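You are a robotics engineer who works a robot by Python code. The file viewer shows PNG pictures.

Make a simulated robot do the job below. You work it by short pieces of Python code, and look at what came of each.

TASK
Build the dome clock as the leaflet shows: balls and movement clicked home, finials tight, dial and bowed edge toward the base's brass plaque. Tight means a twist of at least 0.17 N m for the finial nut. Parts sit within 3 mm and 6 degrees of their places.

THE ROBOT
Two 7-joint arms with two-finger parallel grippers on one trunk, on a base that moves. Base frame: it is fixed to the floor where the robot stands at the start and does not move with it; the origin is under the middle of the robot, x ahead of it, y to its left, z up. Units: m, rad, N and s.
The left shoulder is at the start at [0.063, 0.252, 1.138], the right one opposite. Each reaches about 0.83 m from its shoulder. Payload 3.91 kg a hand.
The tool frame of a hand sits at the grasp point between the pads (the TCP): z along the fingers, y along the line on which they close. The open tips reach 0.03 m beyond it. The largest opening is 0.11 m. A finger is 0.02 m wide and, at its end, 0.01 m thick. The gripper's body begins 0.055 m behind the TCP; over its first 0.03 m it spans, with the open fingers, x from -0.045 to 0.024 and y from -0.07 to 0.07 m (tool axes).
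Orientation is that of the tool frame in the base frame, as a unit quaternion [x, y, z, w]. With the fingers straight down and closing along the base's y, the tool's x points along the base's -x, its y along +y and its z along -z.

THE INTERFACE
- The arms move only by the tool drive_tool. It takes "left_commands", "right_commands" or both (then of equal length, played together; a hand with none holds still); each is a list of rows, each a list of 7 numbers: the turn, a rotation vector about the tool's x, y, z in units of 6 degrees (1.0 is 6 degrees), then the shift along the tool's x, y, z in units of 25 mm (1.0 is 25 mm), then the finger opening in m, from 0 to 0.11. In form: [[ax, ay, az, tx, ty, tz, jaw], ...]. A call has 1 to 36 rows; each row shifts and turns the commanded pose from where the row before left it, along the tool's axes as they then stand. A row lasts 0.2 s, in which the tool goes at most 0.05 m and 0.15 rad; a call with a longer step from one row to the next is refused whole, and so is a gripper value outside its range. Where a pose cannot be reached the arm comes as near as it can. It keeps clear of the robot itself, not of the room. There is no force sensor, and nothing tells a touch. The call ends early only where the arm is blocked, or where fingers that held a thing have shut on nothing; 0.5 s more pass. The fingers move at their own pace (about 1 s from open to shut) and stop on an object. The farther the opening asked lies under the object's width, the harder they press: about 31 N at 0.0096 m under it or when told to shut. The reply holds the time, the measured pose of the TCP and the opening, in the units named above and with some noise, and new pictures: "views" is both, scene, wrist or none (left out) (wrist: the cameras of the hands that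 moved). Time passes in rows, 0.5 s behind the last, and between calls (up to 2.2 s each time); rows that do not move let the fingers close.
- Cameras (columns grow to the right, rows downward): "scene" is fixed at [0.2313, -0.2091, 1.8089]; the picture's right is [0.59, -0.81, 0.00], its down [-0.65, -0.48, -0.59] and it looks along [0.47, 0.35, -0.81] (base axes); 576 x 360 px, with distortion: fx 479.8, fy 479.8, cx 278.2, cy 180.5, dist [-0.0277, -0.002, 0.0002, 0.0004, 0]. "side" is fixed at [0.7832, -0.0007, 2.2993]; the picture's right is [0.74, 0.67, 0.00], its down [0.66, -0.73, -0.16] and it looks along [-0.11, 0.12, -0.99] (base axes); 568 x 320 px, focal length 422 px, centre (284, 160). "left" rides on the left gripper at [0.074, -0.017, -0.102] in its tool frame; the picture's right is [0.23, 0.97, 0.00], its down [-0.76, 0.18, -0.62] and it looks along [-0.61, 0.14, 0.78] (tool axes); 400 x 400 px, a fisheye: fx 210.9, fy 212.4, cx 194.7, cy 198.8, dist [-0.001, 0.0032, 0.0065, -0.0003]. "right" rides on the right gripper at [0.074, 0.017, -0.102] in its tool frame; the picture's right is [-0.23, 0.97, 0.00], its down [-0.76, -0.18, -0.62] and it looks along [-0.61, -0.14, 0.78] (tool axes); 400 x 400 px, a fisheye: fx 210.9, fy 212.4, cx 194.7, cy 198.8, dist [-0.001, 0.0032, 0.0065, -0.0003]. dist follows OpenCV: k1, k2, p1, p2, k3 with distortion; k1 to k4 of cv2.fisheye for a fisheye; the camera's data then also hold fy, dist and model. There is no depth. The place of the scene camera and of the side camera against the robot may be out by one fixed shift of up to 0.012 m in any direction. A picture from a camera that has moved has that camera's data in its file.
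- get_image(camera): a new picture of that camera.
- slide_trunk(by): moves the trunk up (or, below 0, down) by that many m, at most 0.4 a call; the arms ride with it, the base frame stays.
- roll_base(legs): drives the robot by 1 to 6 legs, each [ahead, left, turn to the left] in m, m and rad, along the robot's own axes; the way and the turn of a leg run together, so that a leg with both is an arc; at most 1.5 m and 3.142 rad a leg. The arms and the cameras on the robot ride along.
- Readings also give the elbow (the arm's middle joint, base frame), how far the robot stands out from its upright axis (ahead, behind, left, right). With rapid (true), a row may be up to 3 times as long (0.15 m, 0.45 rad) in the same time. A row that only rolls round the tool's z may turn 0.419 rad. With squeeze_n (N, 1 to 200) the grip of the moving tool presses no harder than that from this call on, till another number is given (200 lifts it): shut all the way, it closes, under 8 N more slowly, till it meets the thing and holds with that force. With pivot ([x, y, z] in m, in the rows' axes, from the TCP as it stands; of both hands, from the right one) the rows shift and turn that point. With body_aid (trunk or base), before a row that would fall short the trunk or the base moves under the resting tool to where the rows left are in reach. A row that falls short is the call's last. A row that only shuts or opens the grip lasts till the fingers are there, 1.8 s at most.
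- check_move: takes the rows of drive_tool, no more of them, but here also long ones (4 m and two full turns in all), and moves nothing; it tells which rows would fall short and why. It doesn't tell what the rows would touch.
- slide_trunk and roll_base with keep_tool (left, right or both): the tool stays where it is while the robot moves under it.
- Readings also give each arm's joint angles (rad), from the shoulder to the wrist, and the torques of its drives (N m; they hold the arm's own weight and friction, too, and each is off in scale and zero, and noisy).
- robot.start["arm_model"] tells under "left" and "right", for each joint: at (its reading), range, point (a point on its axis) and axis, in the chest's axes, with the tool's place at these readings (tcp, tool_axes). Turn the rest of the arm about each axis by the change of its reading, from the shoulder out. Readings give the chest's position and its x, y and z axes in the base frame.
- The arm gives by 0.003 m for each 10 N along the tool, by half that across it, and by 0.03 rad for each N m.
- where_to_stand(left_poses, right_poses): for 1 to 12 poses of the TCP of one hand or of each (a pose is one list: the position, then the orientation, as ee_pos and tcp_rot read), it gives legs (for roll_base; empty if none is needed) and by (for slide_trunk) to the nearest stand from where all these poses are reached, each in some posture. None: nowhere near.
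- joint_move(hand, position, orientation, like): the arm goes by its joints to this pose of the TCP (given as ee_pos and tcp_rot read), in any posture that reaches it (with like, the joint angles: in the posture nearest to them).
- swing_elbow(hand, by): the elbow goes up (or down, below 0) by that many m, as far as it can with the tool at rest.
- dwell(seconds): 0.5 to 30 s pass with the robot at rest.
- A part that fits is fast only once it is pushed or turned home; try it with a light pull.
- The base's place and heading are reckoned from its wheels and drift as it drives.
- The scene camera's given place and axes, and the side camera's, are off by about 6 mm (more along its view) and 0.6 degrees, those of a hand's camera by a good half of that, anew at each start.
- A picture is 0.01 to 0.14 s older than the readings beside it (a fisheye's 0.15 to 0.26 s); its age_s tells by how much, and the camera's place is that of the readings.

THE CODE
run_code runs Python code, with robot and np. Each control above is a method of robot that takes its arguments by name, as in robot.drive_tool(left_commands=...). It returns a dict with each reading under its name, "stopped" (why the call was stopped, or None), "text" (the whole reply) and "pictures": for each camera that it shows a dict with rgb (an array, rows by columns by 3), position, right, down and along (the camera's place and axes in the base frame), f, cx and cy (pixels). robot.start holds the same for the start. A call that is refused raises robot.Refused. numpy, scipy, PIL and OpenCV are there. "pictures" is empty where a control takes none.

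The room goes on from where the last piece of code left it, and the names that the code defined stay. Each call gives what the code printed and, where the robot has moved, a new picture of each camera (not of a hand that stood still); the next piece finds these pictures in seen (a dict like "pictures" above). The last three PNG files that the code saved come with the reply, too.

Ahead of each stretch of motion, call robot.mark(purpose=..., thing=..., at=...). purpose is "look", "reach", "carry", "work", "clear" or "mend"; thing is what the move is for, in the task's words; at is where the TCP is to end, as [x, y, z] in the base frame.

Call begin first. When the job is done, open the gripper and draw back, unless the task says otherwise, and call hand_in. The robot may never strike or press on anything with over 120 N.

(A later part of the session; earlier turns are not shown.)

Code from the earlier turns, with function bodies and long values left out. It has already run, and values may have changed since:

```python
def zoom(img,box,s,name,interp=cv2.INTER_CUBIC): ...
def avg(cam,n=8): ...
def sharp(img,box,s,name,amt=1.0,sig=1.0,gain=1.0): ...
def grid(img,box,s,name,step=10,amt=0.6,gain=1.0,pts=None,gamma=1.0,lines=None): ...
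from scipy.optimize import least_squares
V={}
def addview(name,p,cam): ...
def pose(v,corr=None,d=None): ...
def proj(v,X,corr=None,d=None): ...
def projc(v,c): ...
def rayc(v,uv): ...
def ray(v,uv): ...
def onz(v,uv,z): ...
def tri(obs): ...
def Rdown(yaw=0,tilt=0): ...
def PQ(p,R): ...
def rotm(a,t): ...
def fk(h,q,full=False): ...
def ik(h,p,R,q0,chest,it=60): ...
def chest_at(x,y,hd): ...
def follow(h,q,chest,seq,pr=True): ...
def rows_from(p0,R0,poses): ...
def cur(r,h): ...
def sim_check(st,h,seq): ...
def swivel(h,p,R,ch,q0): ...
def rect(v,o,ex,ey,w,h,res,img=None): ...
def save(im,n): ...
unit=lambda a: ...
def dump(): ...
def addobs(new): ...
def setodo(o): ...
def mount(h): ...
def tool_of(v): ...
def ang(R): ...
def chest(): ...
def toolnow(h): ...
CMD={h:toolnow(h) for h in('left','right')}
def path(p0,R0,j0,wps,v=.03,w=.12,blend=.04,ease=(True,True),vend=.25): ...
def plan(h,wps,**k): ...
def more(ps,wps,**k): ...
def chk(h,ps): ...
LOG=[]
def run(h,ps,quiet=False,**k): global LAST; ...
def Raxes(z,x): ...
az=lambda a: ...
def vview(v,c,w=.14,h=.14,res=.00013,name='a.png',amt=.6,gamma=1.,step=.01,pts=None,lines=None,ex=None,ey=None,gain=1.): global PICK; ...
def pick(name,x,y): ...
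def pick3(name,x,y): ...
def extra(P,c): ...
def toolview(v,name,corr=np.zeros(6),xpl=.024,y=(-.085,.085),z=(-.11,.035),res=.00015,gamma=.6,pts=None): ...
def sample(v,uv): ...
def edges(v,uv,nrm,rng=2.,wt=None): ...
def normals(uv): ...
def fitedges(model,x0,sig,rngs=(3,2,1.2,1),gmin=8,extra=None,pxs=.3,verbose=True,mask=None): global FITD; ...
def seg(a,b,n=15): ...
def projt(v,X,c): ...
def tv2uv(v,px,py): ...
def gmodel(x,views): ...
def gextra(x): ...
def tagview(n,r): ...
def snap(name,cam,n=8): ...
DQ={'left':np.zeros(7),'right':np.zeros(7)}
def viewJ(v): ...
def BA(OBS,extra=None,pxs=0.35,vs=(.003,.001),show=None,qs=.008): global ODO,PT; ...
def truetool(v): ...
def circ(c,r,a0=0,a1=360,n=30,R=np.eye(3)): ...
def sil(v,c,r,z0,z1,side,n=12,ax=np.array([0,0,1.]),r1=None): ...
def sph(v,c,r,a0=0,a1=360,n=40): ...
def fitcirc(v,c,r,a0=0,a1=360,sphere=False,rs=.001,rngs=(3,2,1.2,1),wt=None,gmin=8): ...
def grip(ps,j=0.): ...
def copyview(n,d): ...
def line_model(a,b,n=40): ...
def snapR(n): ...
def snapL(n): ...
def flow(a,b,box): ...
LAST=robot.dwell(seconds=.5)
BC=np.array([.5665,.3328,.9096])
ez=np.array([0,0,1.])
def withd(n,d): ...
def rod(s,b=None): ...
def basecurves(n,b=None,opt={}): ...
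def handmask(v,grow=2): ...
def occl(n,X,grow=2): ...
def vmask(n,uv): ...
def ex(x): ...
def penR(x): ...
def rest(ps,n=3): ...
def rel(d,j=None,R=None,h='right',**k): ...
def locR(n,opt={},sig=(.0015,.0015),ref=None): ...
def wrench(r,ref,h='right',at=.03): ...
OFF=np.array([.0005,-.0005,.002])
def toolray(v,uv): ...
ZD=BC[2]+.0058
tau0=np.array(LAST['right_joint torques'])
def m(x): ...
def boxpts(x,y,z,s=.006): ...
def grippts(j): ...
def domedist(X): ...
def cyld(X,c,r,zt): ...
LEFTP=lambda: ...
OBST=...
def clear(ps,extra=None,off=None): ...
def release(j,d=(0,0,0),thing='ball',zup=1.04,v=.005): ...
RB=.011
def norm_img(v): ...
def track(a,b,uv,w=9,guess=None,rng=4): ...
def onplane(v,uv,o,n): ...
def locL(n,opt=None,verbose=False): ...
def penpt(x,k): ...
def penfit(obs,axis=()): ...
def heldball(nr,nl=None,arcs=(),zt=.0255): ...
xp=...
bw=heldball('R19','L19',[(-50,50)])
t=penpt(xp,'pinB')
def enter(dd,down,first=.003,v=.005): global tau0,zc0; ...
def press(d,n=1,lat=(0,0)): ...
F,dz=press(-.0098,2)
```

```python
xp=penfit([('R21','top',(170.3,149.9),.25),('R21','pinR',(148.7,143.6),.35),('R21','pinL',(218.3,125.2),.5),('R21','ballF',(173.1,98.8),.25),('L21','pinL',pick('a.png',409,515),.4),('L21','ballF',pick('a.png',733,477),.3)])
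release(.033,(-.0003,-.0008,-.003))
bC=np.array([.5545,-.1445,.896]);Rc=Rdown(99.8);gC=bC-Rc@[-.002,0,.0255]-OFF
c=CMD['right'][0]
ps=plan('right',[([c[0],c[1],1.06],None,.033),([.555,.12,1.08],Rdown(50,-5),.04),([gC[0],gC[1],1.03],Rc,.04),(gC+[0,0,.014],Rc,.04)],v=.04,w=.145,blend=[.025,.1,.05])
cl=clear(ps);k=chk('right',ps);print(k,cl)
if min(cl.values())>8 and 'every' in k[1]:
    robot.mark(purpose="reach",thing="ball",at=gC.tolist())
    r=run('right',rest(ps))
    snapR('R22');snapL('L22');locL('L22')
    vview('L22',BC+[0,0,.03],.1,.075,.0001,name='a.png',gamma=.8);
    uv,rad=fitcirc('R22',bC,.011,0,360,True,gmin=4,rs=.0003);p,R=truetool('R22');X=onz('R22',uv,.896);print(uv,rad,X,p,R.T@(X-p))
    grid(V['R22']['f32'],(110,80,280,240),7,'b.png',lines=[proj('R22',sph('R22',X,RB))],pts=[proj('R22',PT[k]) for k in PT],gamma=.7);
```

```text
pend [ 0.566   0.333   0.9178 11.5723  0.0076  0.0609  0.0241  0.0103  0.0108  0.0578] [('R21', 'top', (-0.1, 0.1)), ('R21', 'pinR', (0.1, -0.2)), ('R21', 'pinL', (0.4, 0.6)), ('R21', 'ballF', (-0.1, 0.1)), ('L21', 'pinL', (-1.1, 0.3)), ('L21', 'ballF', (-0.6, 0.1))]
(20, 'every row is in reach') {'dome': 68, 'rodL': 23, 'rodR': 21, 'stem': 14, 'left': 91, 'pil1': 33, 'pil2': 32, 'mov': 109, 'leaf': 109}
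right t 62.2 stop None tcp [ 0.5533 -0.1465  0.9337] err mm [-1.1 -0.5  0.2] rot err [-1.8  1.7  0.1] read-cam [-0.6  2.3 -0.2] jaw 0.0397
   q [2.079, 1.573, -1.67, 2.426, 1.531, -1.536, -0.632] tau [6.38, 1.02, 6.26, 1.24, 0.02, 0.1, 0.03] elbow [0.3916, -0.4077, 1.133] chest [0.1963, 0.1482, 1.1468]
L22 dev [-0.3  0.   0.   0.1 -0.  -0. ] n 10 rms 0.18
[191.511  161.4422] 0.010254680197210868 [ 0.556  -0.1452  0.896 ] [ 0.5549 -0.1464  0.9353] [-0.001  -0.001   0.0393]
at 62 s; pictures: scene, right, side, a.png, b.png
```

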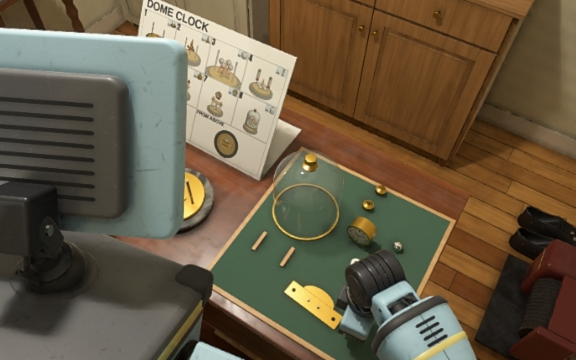

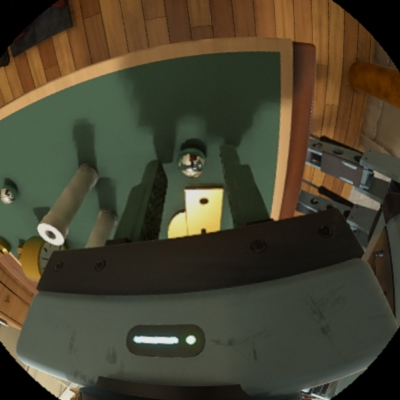

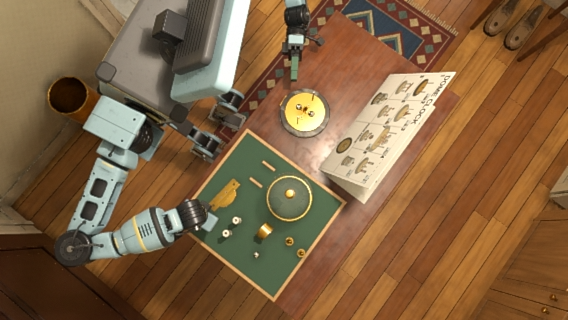

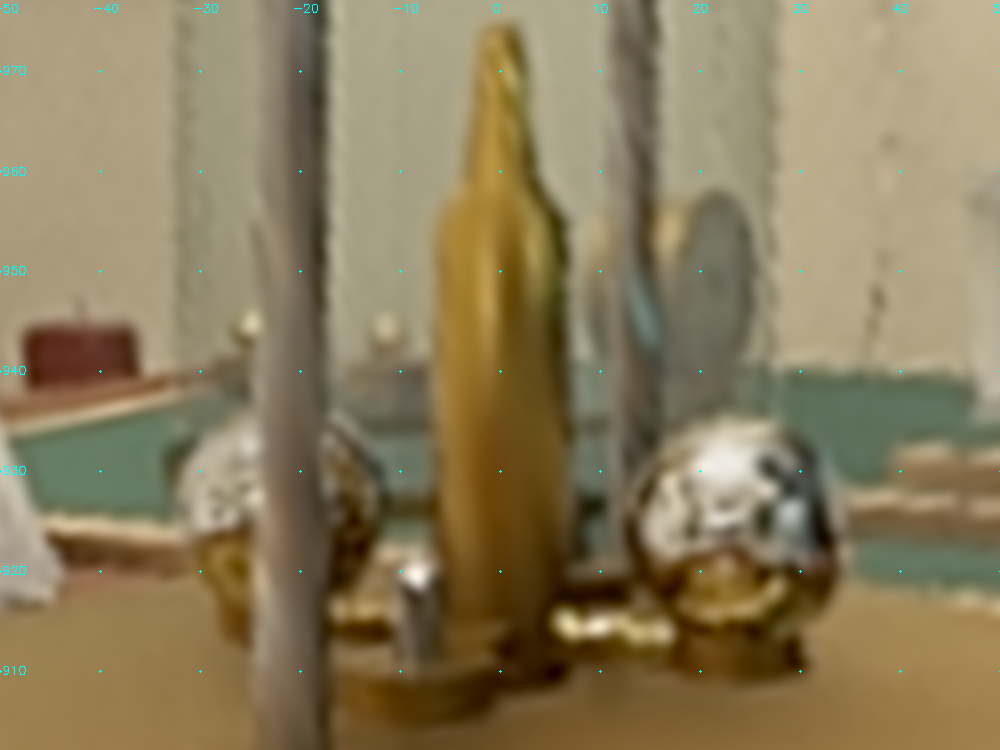

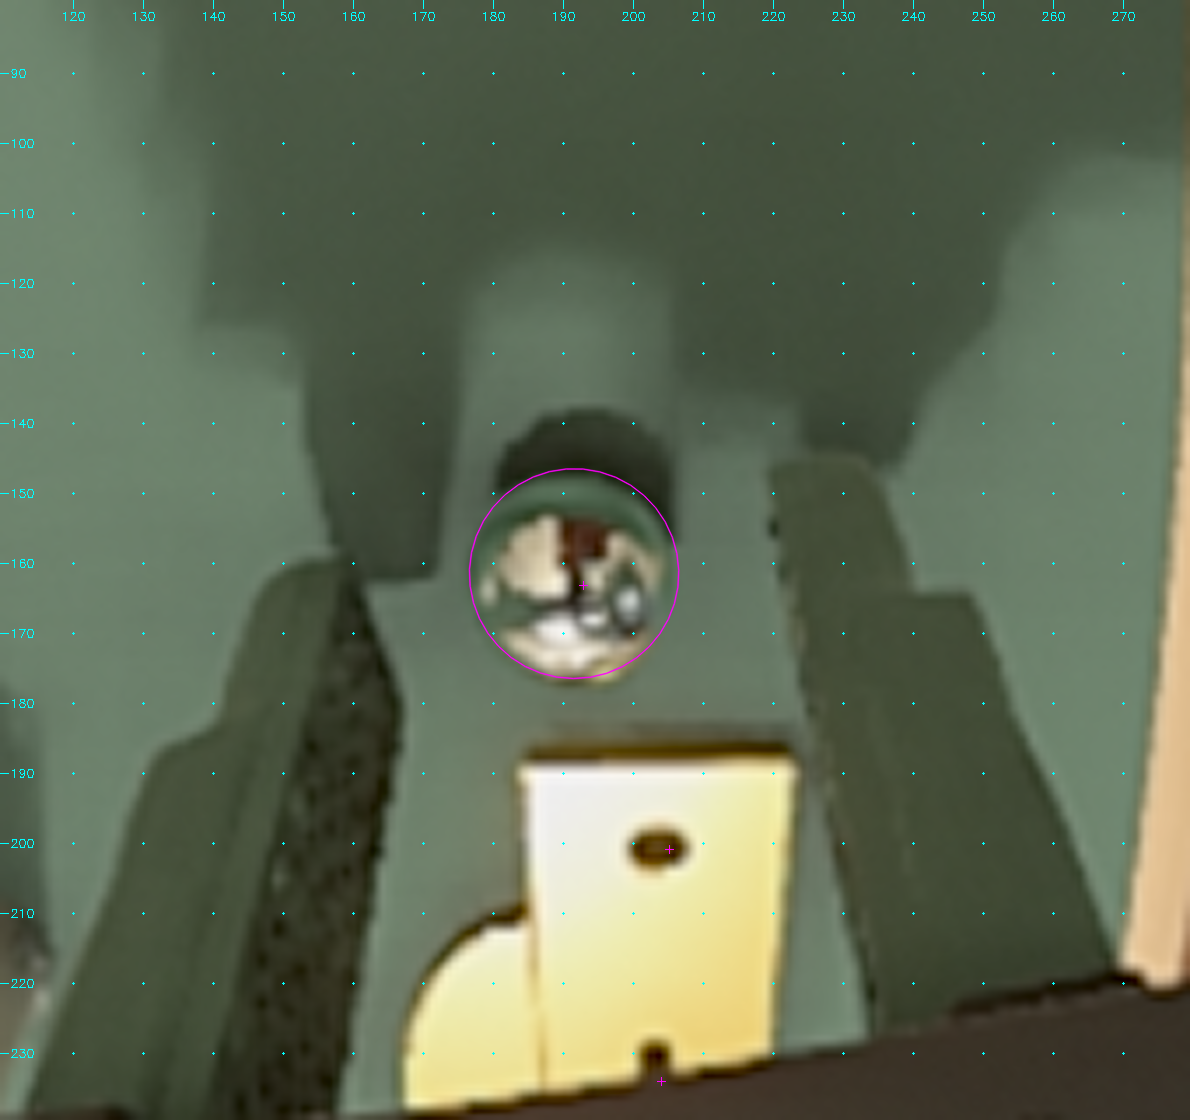

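```python
r=run('right',grip(rel([.0003,0,-.0145],j=.033,v=.01)))
c=CMD['right'][0];pk=BC+.024*az(280.5)
hov=pk*[1,1,0]+[0,0,.946]-Rc@[-.0017,-.0007,.0255]-[.0003,-.001,.0015]
ps=plan('right',[([c[0],c[1],1.03],None,None),([.555,.12,1.06],None,None),([hov[0],hov[1],1.06],None,None),(hov,None,None)],v=.04,w=.145,blend=[.05,.05,.022])
cl=clear(ps,extra=np.array([[0,0,.0365]]));k=chk('right',ps);print(k,cl)
if r['right_gripper_width']>.018 and min(cl.values())>8:
    robot.mark(purpose="carry",thing="ball",at=(hov-[0,0,.02]).tolist())
    r=run('right',rest(ps))
    snapR('R23');snapL('L23');locR('R23');locL('L23')
    vview('L23',BC+[0,0,.03],.1,.075,.0001,name='a.png',gamma=.8);
    grid(V['R23']['f32'],(100,60,290,240),6,'b.png',lines=[c[1] for c in basecurves('R23')],gamma=.8);
```

```text
right t 63.8 stop None tcp [ 0.5531 -0.1453  0.9205] err mm [-1.6  0.6  1.5] rot err [-2.   3.1  0.9] read-cam [-0.9  2.4 -0.9] jaw 0.0201
   q [2.046, 1.567, -1.691, 2.424, 1.491, -1.501, -0.625] tau [5.87, 1.56, 6.42, 2.0, 0.04, 0.04, 0.03] elbow [0.3925, -0.4067, 1.1346] chest [0.1963, 0.1482, 1.1468]
(19, 'every row is in reach') {'dome': 74, 'rodL': 30, 'rodR': 13, 'stem': 11, 'left': 69, 'pil1': 33, 'pil2': 33, 'mov': 110, 'leaf': 139}
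right t 68.3 stop None tcp [0.5691 0.3089 0.9704] err mm [-1.1  0.5  0.4] rot err [-2.9  4.7  2.4] read-cam [ 0.4 -0.1  0.7] jaw 0.0201
   q [2.206, 0.052, -1.7, 1.559, 1.749, -1.454, 0.0] tau [17.09, 3.15, 7.8, -0.2, 0.11, 0.16, 0.07] elbow [0.5914, 0.0039, 1.1875] chest [0.1952, 0.1468, 1.1478]
edge res - - 0.60/0.29(14) -0.33/0.23(17) - - -0.01/0.35(84) -0.03/0.48(79)
R23 dev [-0.7  0.5 23.4  0.1  0.2 -2.6] true tcp [0.57   0.3086 0.9724] (np.float64(99.46), array([-0.0154, -0.0095, -0.9998])) true-cmd [-0.1  0.2  2.4] true-cam [ 0.9 -0.3  2. ] true-read [ 0.5 -0.2  1.3]
L23 dev [-0.7  0.1 -0.4  0.2 -0.1 -0.3] n 10 rms 0.13
at 68 s; pictures: scene, right, side, a.png, b.png
```

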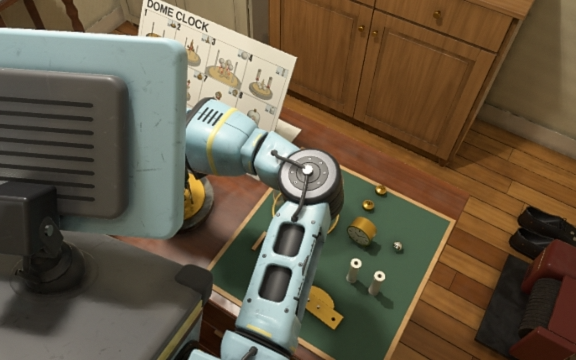

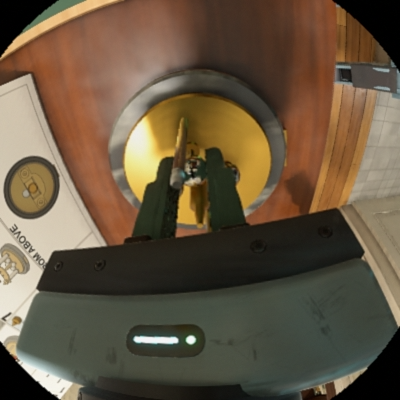

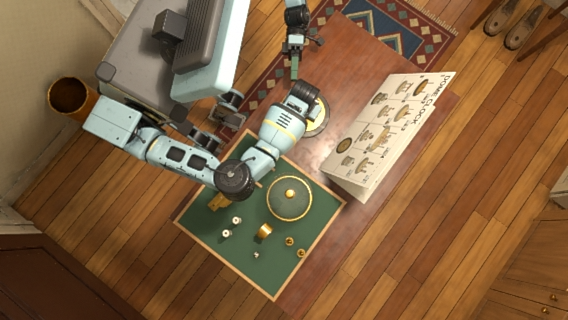

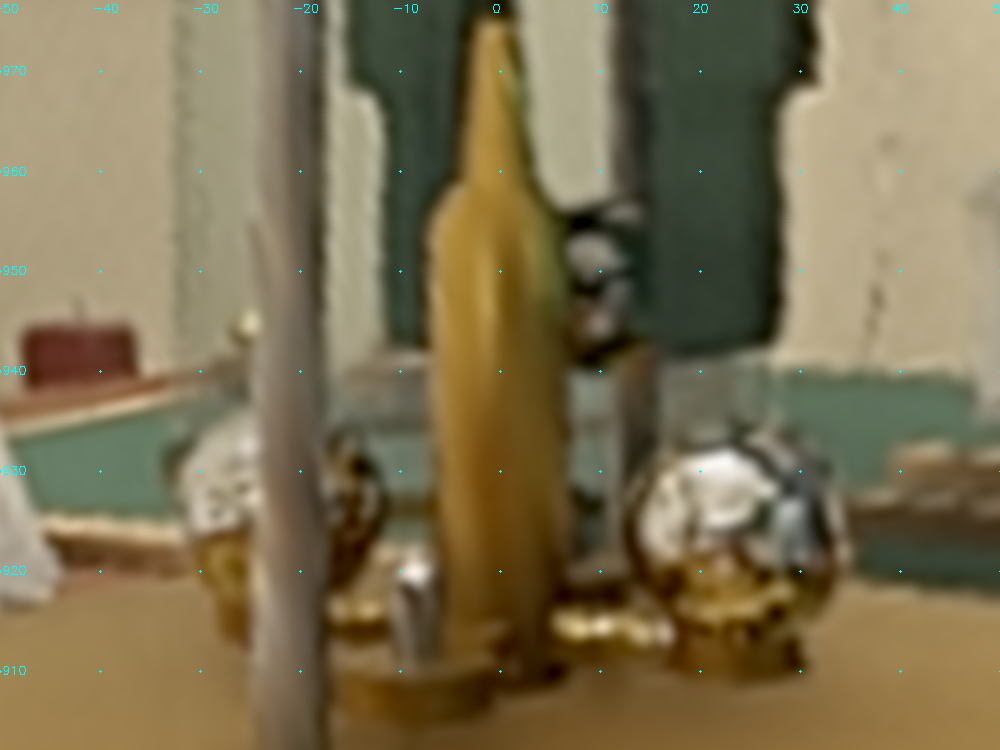

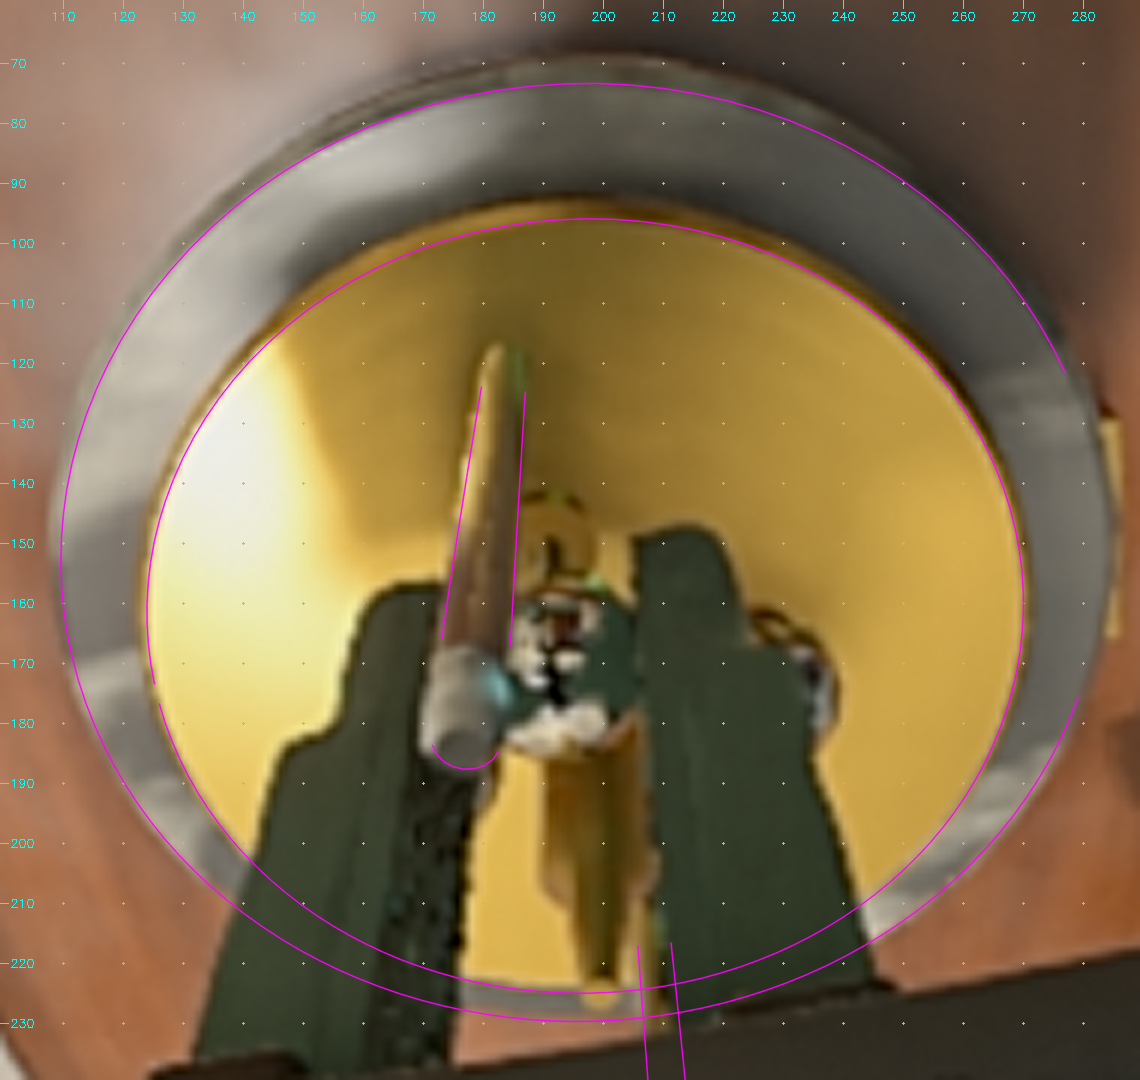

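```python
def locR(n,opt={},sig=(.0004,.0015),dr=np.array([.005,.002,.0])):
    v=V[n];d0=viewJ(v)@DQ['right']+np.r_[dr,-.001,.001,.0005]
    x,sd=fitedges(lambda x:basecurves(withd(n,x),None,opt),d0,[sig[0]]*3+[sig[1]]*3,mask=vmask,rngs=(3,2,1.5,1.2),pxs=.6,extra=lambda x:np.tile((x[:3]-d0[:3])/.006,40))
    v['d']=x;p,R=truetool(n);print(n,'dev',((x-d0)*1000).round(1),'true tcp',p,ang(R),'true-cmd',((p-CMD['right'][0])*1000).round(1),'true-cam',((p-tool_of(n)[0])*1000).round(1))
for n in('R12','R19','R23'): locR(n)
def fingerlines(nr,w=None):
    p,R=truetool(nr);w=(w or V[nr]['jaw'])/2;L=[]
    for s in(1,-1):
        q=np.array([[-.01,w,.03],[.01,w,.03],[.01,w+.0094,.03],[-.01,w+.0094,.03],[-.01,w,.03]])*[1,s,1];L.append(p+q@R.T)
        for a in(-.01,.01): L.append(p+np.array([[a,s*(w+.0094),.03],[a,s*(w+.0094),.02]])@R.T)
    return L
RB=.0108
bw=heldball('R23','L23',[(75,105)])
uv,rad=fitcirc('R23',pk+ez*.006,.0073,170,300,rs=.0001,gmin=4);dk=onz('R23',uv,ZD+.0008);print(uv,dk,onz('R23',(190.3,150.2),ZD+.0008),dk-bw,np.linalg.norm((dk-BC)[:2]))
grid(V['R23']['f32'],(165,133,220,193),16,'b.png',gamma=.8,step=5,lines=[proj('R23',sph('R23',bw,RB)),proj('R23',circ(dk,.0073)),proj('R23',circ(dk,.0022)),proj('R23',seg(bw,bw-[0,0,.03]))]);
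vview('L23',BC+[0,0,.03],.1,.075,.0001,name='c.png',gamma=.8,lines=[sph('L23',bw,RB)]+fingerlines('R23'),pts=[dk+ez*.009]);
```

```text
edge res -0.05/0.35(17) -0.10/0.29(17) - - - - 0.06/0.39(83) -0.17/0.49(68)
R12 dev [ 0.   0.   0.1 -1.6 -1.5 -0.4] true tcp [0.5436 0.3272 0.9671] (np.float64(10.06), array([-0.0015,  0.0093, -1.    ])) true-cmd [-26.6  18.8  -2.9] true-cam [-0.2 -1.5  1.4]
edge res -0.14/0.40(20) 0.22/0.32(20) -0.95/0.63(12) -0.42/0.54(17) -0.40/0.35(7) -0.17/0.22(9) -0.01/0.27(94) 0.17/0.50(79)
R19 dev [-0.5  0.   0.2  0.9 -0.1  0.3] true tcp [0.5976 0.3365 0.9688] (np.float64(10.13), array([-0.2876, -0.0431, -0.9568])) true-cmd [27.4 28.1 -1.2] true-cam [1.2 0.7 1.5]
edge res 0.10/0.00(1) - 0.58/0.34(15) -0.60/0.43(15) - - 0.07/0.28(82) -0.12/0.46(73)
R23 dev [ 0.   0.1  0.   1.2 -1.7 -1.2] true tcp [0.5692 0.3083 0.9723] (np.float64(100.26), array([-0.0014, -0.0034, -1.    ])) true-cmd [-0.9 -0.1  2.3] true-cam [ 0.1 -0.6  1.9]
edge res 0.00/0.57(19) -0.09/0.33(14)
ball in tool [ 0.0002 -0.0007  0.027 ] world [0.5699 0.3081 0.9453]
[190.1985 151.5688] [0.5713 0.3093 0.9162] [0.5711 0.3081 0.9162] [ 0.0013  0.0012 -0.0291] 0.023961918009823703
at 68 s; pictures: b.png, c.png
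```

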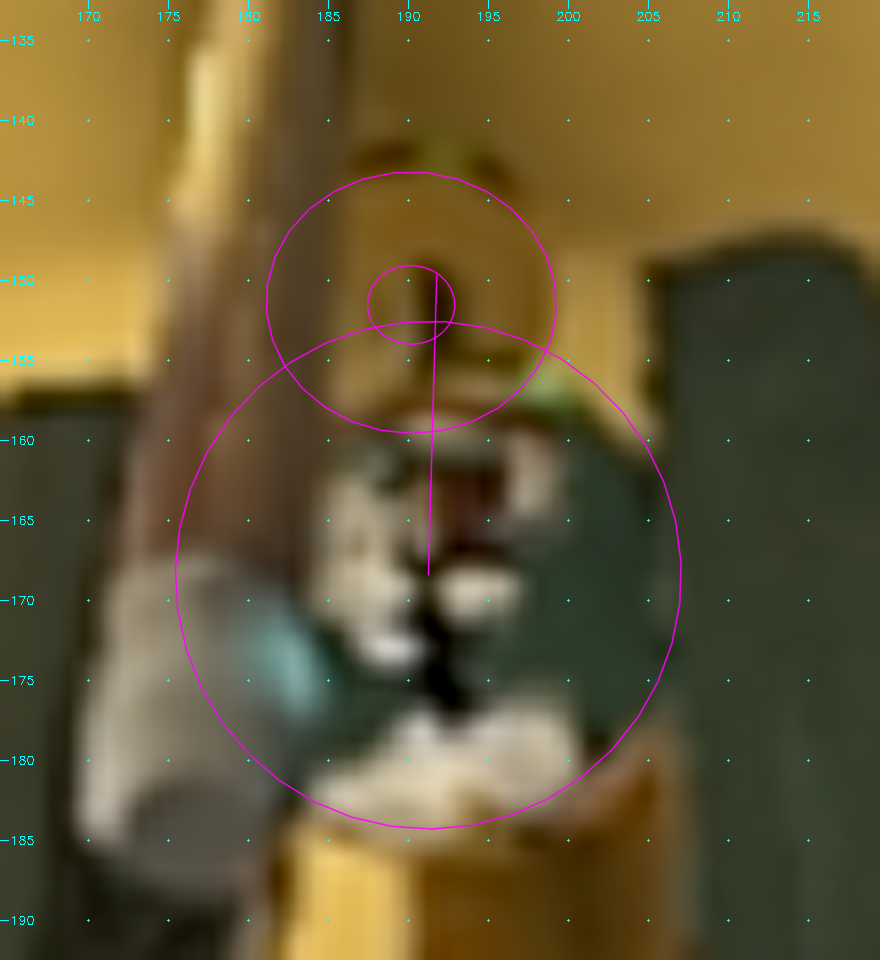

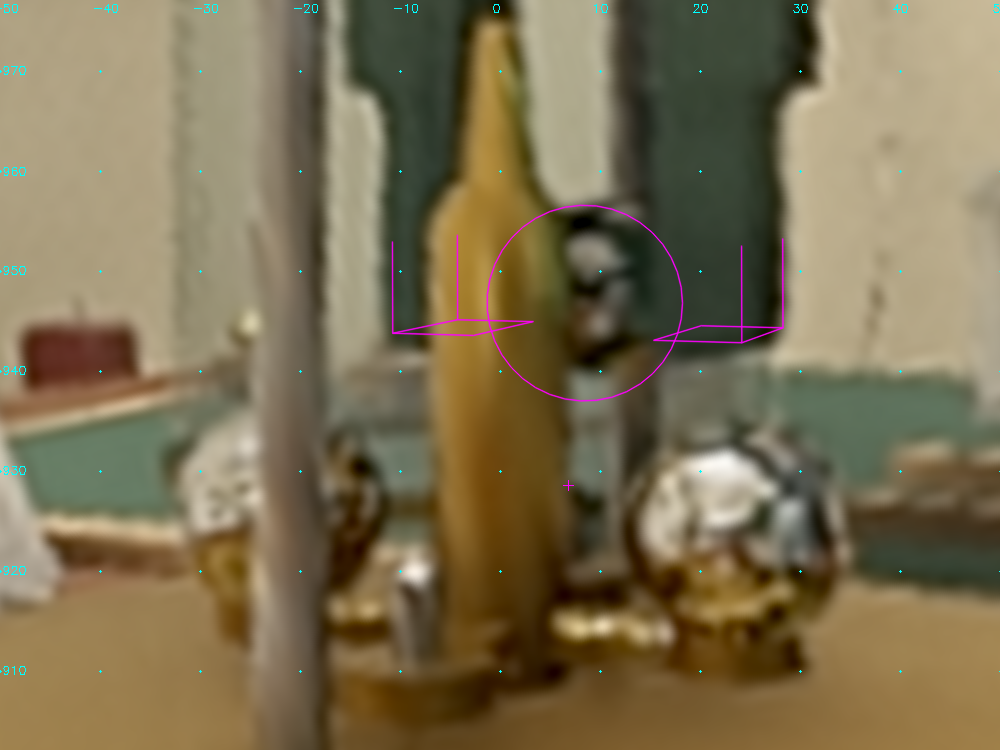

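```python
save(np.hstack([vview(n,BC+[-.004,0,.017],.03,.04,.00006,name=None,gamma=.6,step=.005) for n in('L19','L22','L23')]),'a.png')
grid(V['R23']['f32'],(175,135,210,165),30,'b.png',gamma=.7,step=5,amt=1);
```

```text
at 68 s; pictures: a.png, b.png
```

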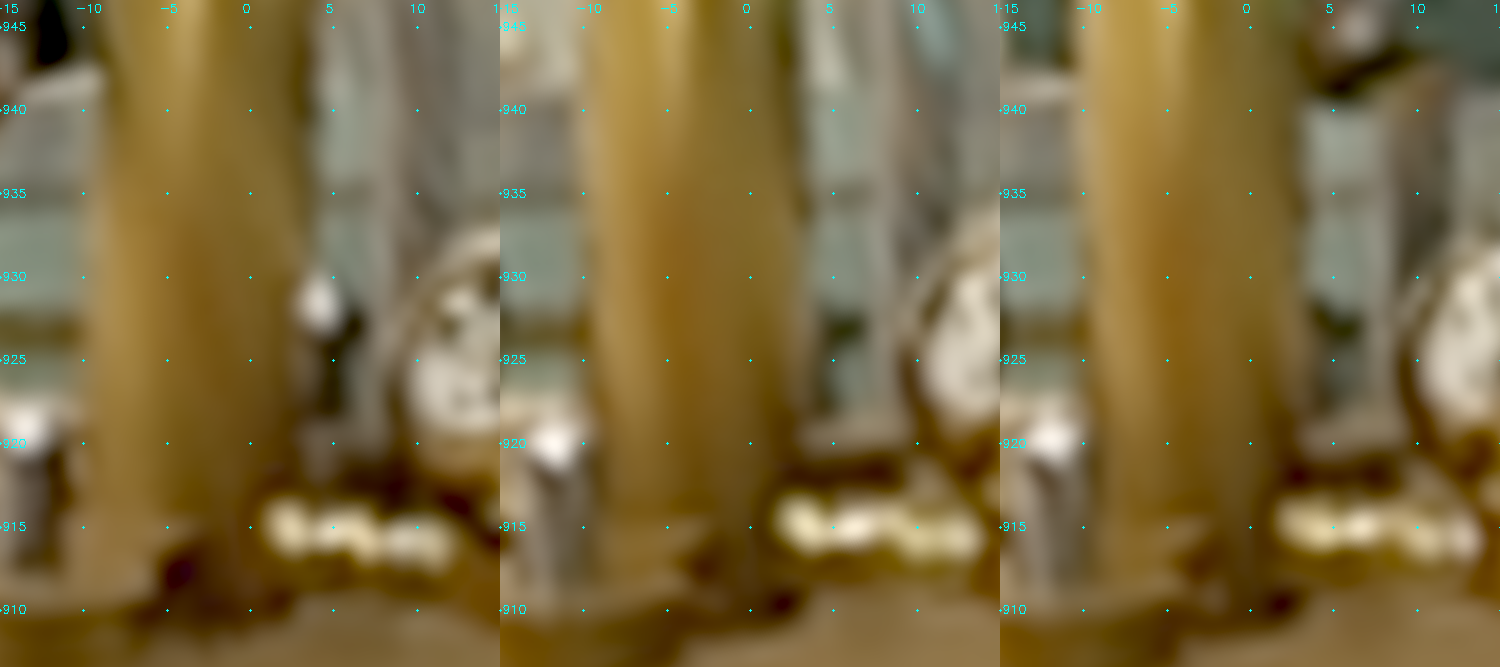

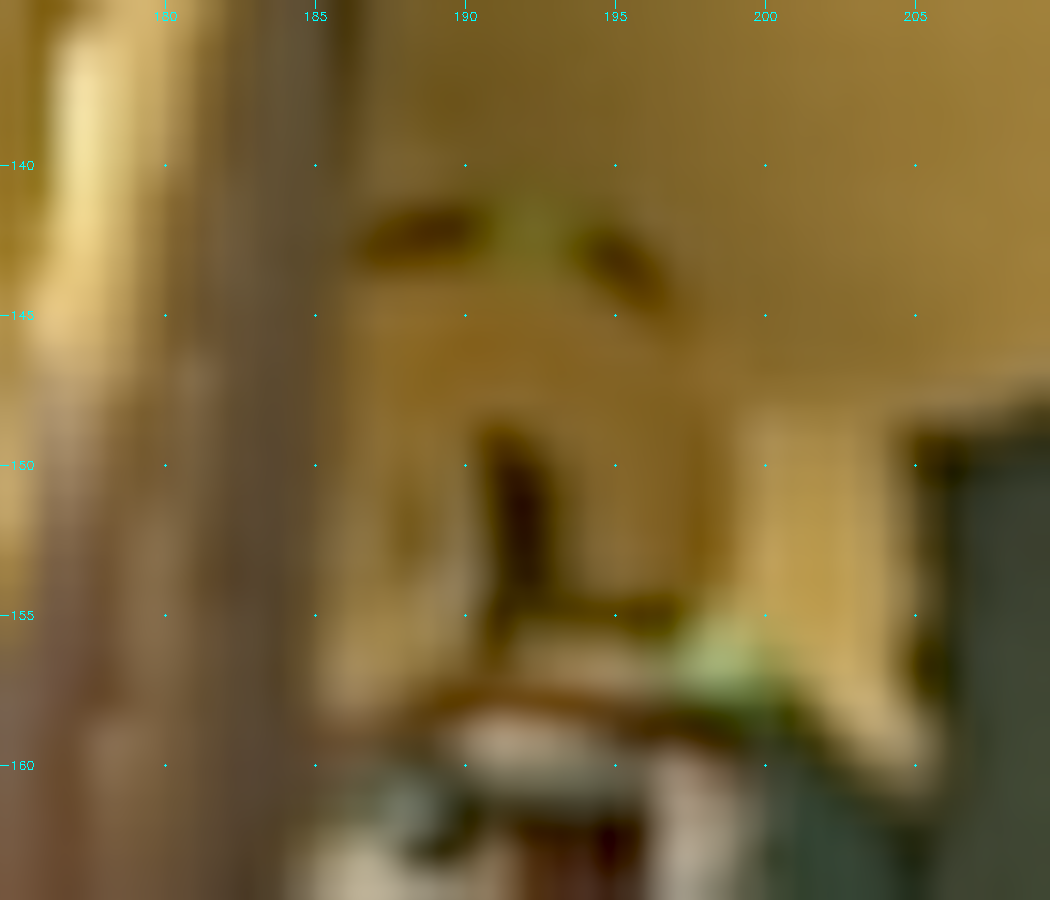

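```python
def fitball(dd,zc,na,nb):
    tot=zc-.9240
    F,dz=enter(dd,tot-.006,first=.004)
    ok=False
    if F[2]<4.5 and dz>tot-.0083:
        robot.mark(purpose="work",thing="ball",at=(CMD['right'][0]-[0,0,.007]).tolist())
        F,dz=press(tot-dz+.0058)
        ok=F[2]>9 and dz>tot-.0015
    snapR('R'+na);snapL('L'+na);locL('L'+na);locR('R'+na)
    vview('L'+na,BC+[0,0,.03],.1,.075,.0001,name='a.png',gamma=.8);
    if ok:
        F,dz=press(-.0098,2)
        snapR('R'+nb);snapL('L'+nb);locL('L'+nb);locR('R'+nb)
        vview('L'+nb,BC+[0,0,.03],.1,.075,.0001,name='b.png',gamma=.8);
    save(np.hstack([grid(V['R'+n]['f32'],(140,100,250,235),6,None,gamma=.8) for n in((na,nb) if ok else (na,))]),'c.png')
fitball([.0014,0],.9453,'24','25')
```

```text
right t 69.8 stop None tcp [0.5711 0.3076 0.9544] err mm [-0.5 -0.9 -0.3] rot err [-0.2  3.   1. ] read-cam [-0.6  1.8  0.5] jaw 0.0201
   q [2.178, 0.052, -1.717, 1.559, 1.721, -1.435, 0.002] tau [16.42, 2.04, 7.13, -0.42, 0.01, 0.18, 0.08] elbow [0.5914, 0.0055, 1.1802] chest [0.1952, 0.1468, 1.1478]
F [-0.4 -0.3  2.1] went 0.01598703667555401
right t 71.3 stop None tcp [0.5708 0.3085 0.9488] err mm [-0.8  0.1  5.2] rot err [ 2.3  2.4 -1.8] read-cam [0.3 1.2 0.1] jaw 0.0201
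   q [2.166, 0.054, -1.723, 1.562, 1.707, -1.424, 0.005] tau [13.3, 1.44, 5.07, 1.11, 0.32, -0.04, 0.06] elbow [0.596, 0.0035, 1.1772] chest [0.1949, 0.1466, 1.1479]
F [1.1 0.9 8.4] went 0.02159792901778712
L24 dev [-0.6 -0.3 -0.   0.3  0.1 -0.2] n 10 rms 0.11
edge res - - -0.10/0.32(10) -0.44/0.63(14) - - -0.30/0.56(68) 0.30/0.41(41)
R24 dev [-0.   0.2  0.   1.4 -0.5  1.6] true tcp [0.5709 0.3107 0.9493] (np.float64(100.02), array([ 0.0007,  0.0019, -1.    ])) true-cmd [-0.7  2.3  5.7] true-cam [0.2 2.2 0.5]
at 71 s; pictures: scene, right, side, a.png, c.png
```

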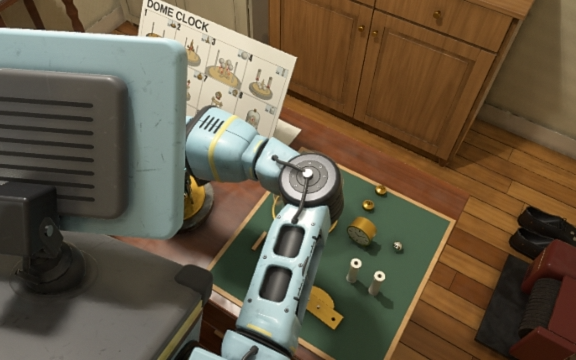

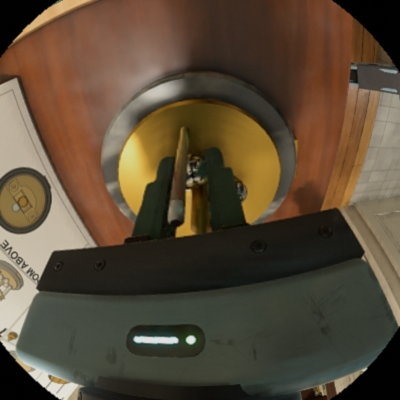

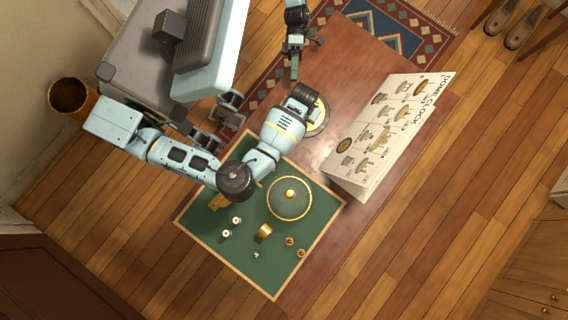

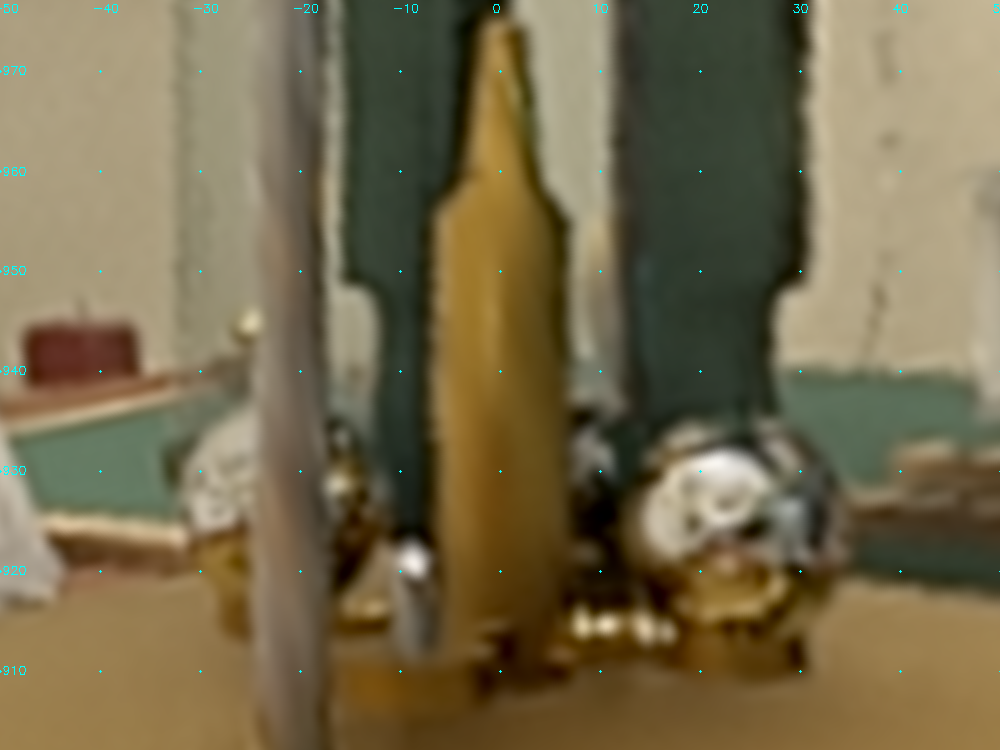

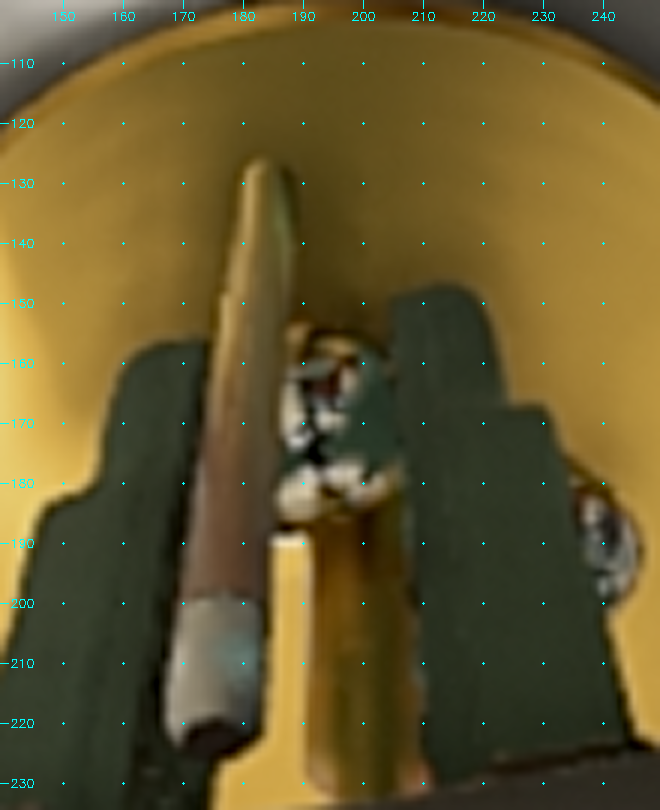

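```python
F,dz=press(.0025,0)
F,dz=press(-.0115,2)
snapR('R25');snapL('L25');locL('L25');locR('R25')
vview('L25',BC+[0,0,.03],.1,.075,.0001,name='b.png',gamma=.8);
save(np.hstack([grid(V['R'+n]['f32'],(140,100,250,235),6,None,gamma=.8) for n in('24','25')]),'c.png')
```

```text
right t 72.0 stop None tcp [0.5715 0.3075 0.9489] err mm [-0.1 -0.9  7.8] rot err [ 4.2  0.8 -1.6] read-cam [-0.4  1.2 -0.9] jaw 0.0201
   q [2.164, 0.054, -1.723, 1.562, 1.703, -1.424, 0.005] tau [11.13, 1.36, 3.42, 0.88, 0.25, 0.29, 0.06] elbow [0.5957, 0.0048, 1.1771] chest [0.1948, 0.1465, 1.1479]
F [ 0.9 -0.6 14.3] went 0.021444460164924073
right t 73.5 stop None tcp [0.5697 0.308  0.9525] err mm [-1.8 -0.4 -0.1] rot err [-3.1  3.9  1.7] read-cam [-0.4  2.3  0. ] jaw 0.0201
   q [2.171, 0.052, -1.714, 1.56, 1.714, -1.438, 0.003] tau [17.66, 2.99, 8.77, 0.42, 0.14, 0.15, 0.03] elbow [0.5946, 0.0048, 1.1802] chest [0.1953, 0.1468, 1.1478]
F [ 0.3  0.  -2.3] went 0.01790673237825502
L25 dev [-0.8  0.1 -0.5  0.5 -0.2 -0.3] n 10 rms 0.70
edge res - - 0.23/0.22(9) 0.59/0.69(11) - - 0.02/0.31(81) -0.07/0.54(61)
R25 dev [ 0.  -0.1  0.1  1.4 -2.1 -0. ] true tcp [0.5698 0.3079 0.9533] (np.float64(100.2), array([-0.0005, -0.0035, -1.    ])) true-cmd [-1.8 -0.5  0.7] true-cam [ 0.1 -0.1  0.8]
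at 74 s; pictures: scene, right, side, b.png, c.png
```

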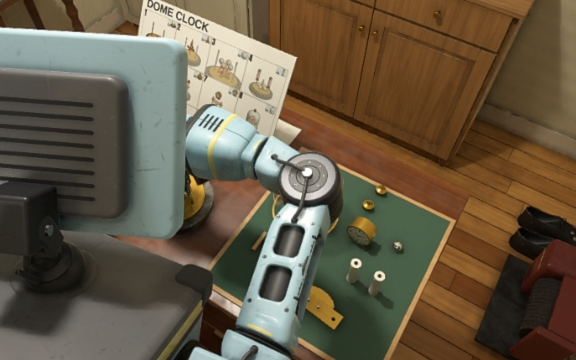

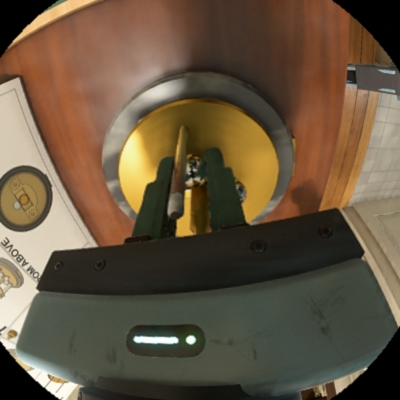

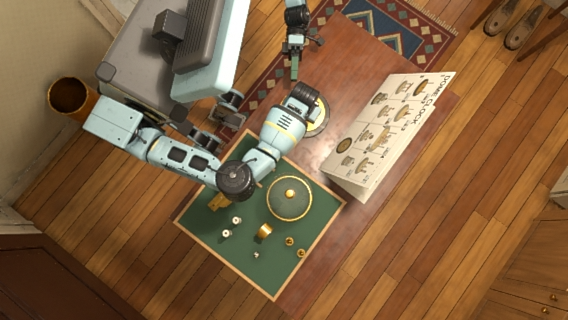

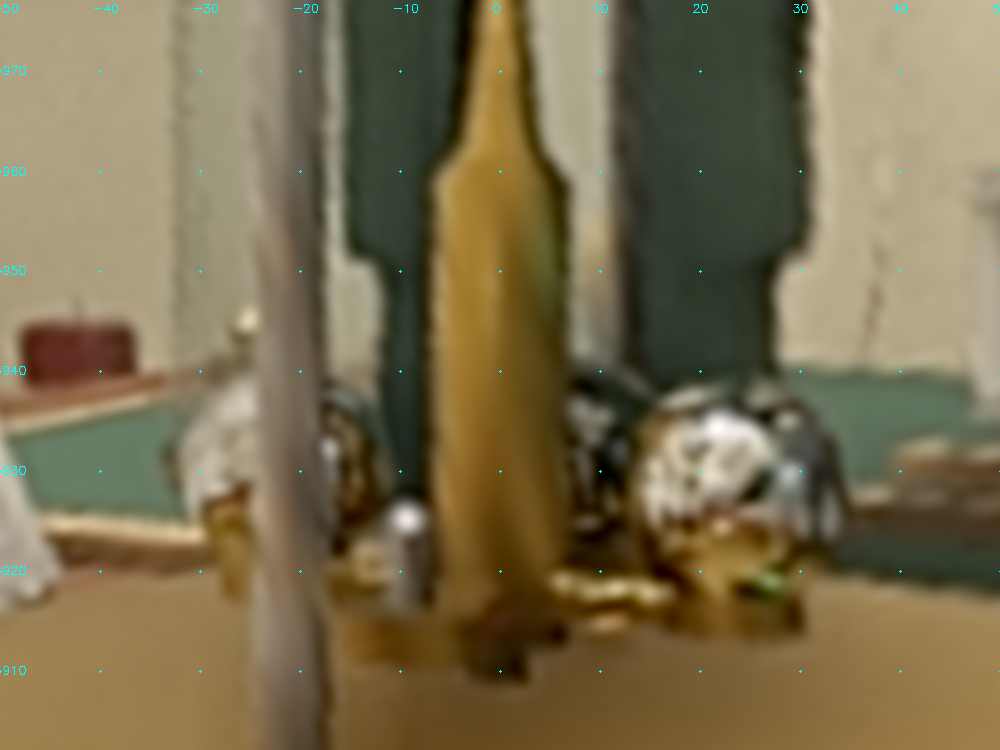

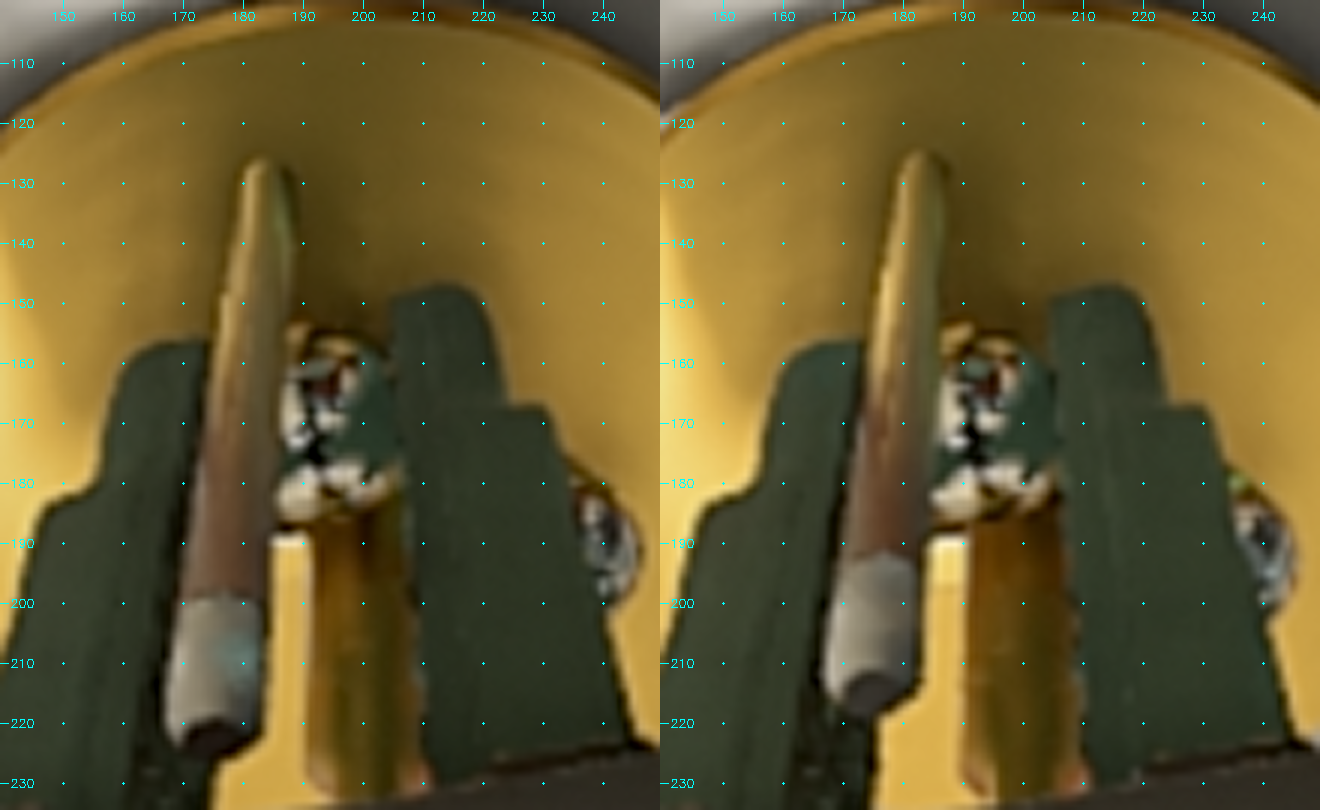

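```python
release(.032,(0,0,-.003))
bD=np.array([.7600,-.1283,.896]);gD=bD-Rc@[.002,-.0007,.0255]-[.0012,0,.002]
c=CMD['right'][0]
ps=plan('right',[([c[0],c[1],1.06],None,.032),([.575,-.03,1.06],None,.04),([gD[0],gD[1],1.02],None,.04),(gD+[0,0,.014],Rc,.04)],v=.04,w=.145,blend=[.022,.1,.04])
cl=clear(ps);k=chk('right',ps);print(k,cl)
if min(cl.values())>7 and cl['dome']>20 and 'every' in k[1]:
    robot.mark(purpose="reach",thing="ball",at=gD.tolist())
    r=run('right',rest(ps))
    snapR('R26');snapL('L26');locL('L26')
    vview('L26',BC+[0,0,.03],.1,.075,.0001,name='a.png',gamma=.8);
    uv,rad=fitcirc('R26',bD,RB,0,360,True,gmin=4,rs=.0001);p,R=truetool('R26');X=onz('R26',uv,.896);print(uv,rad,X,p,R.T@(X-p))
    grid(V['R26']['f32'],(110,80,280,240),7,'b.png',lines=[proj('R26',sph('R26',X,RB))],pts=[proj('R26',PT[k]) for k in PT],gamma=.7);
```

```text
(21, 'every row is in reach') {'dome': 49, 'rodL': 26, 'rodR': 16, 'stem': 14, 'left': 67, 'pil1': 44, 'pil2': 44, 'mov': 39, 'leaf': -20}
at 75 s; pictures: scene, right, side
```

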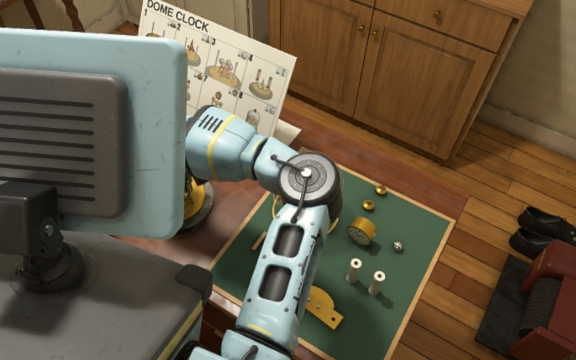

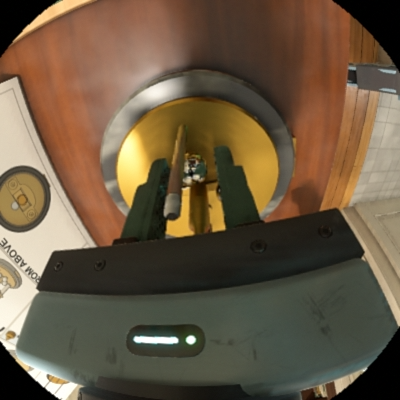

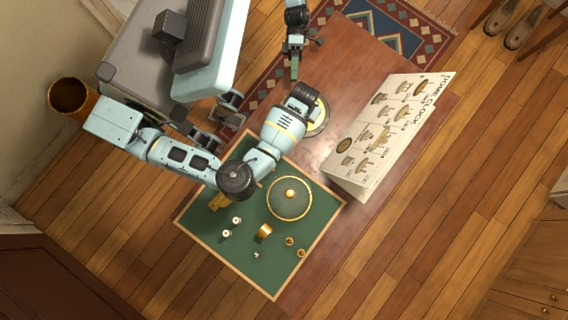

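```python
OBST['leaf']=lambda X:np.maximum(-(X-PT['leafNR'])@unit([.87,.07,-.49]),.21-X[:,1])
cl=clear(ps);print(cl)
if min(cl.values())>7:
    robot.mark(purpose="reach",thing="ball",at=gD.tolist())
    r=run('right',rest(ps))
    snapR('R26');snapL('L26');locL('L26')
    vview('L26',BC+[0,0,.03],.1,.075,.0001,name='a.png',gamma=.8);
    uv,rad=fitcirc('R26',bD,RB,0,360,True,gmin=4,rs=.0001);p,R=truetool('R26');X=onz('R26',uv,.896);print(uv,rad,X,p,R.T@(X-p))
    grid(V['R26']['f32'],(110,80,280,240),7,'b.png',lines=[proj('R26',sph('R26',X,RB))],pts=[proj('R26',PT[k]) for k in PT],gamma=.7);
nl=unit([.87,.07,-.49]);c0=onplane('R23',(31,187),PT['leafNR'],nl);e1=unit([.08,-1,0])
vview('R23',c0,.12,.12,.00013,'c.png',ex=e1,ey=np.cross(nl,e1),step=.05);
```

```text
{'dome': 49, 'rodL': 26, 'rodR': 16, 'stem': 14, 'left': 67, 'pil1': 44, 'pil2': 44, 'mov': 39, 'leaf': 131}
right t 79.5 stop None tcp [ 0.7557 -0.1283  0.9333] err mm [-2.1 -1.8 -0.2] rot err [-0.5  3.2  0.5] read-cam [ 0.6  2.1 -1.7] jaw 0.0383
   q [2.087, 1.105, -1.695, 1.637, 1.593, -1.496, -0.955] tau [14.05, 0.69, 7.98, 1.12, 0.01, 0.19, 0.07] elbow [0.518, -0.321, 1.1441] chest [0.1957, 0.1463, 1.1477]
L26 dev [-0.4  0.1  0.1  0.2  0.  -0.1] n 10 rms 0.18
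[187.7519 158.1125] 0.01045881003203331 [ 0.7607 -0.1294  0.896 ] [ 0.7571 -0.128   0.9358] [ 0.002  -0.0031  0.0398]
at 80 s; pictures: scene, right, side, a.png, b.png, c.png
```

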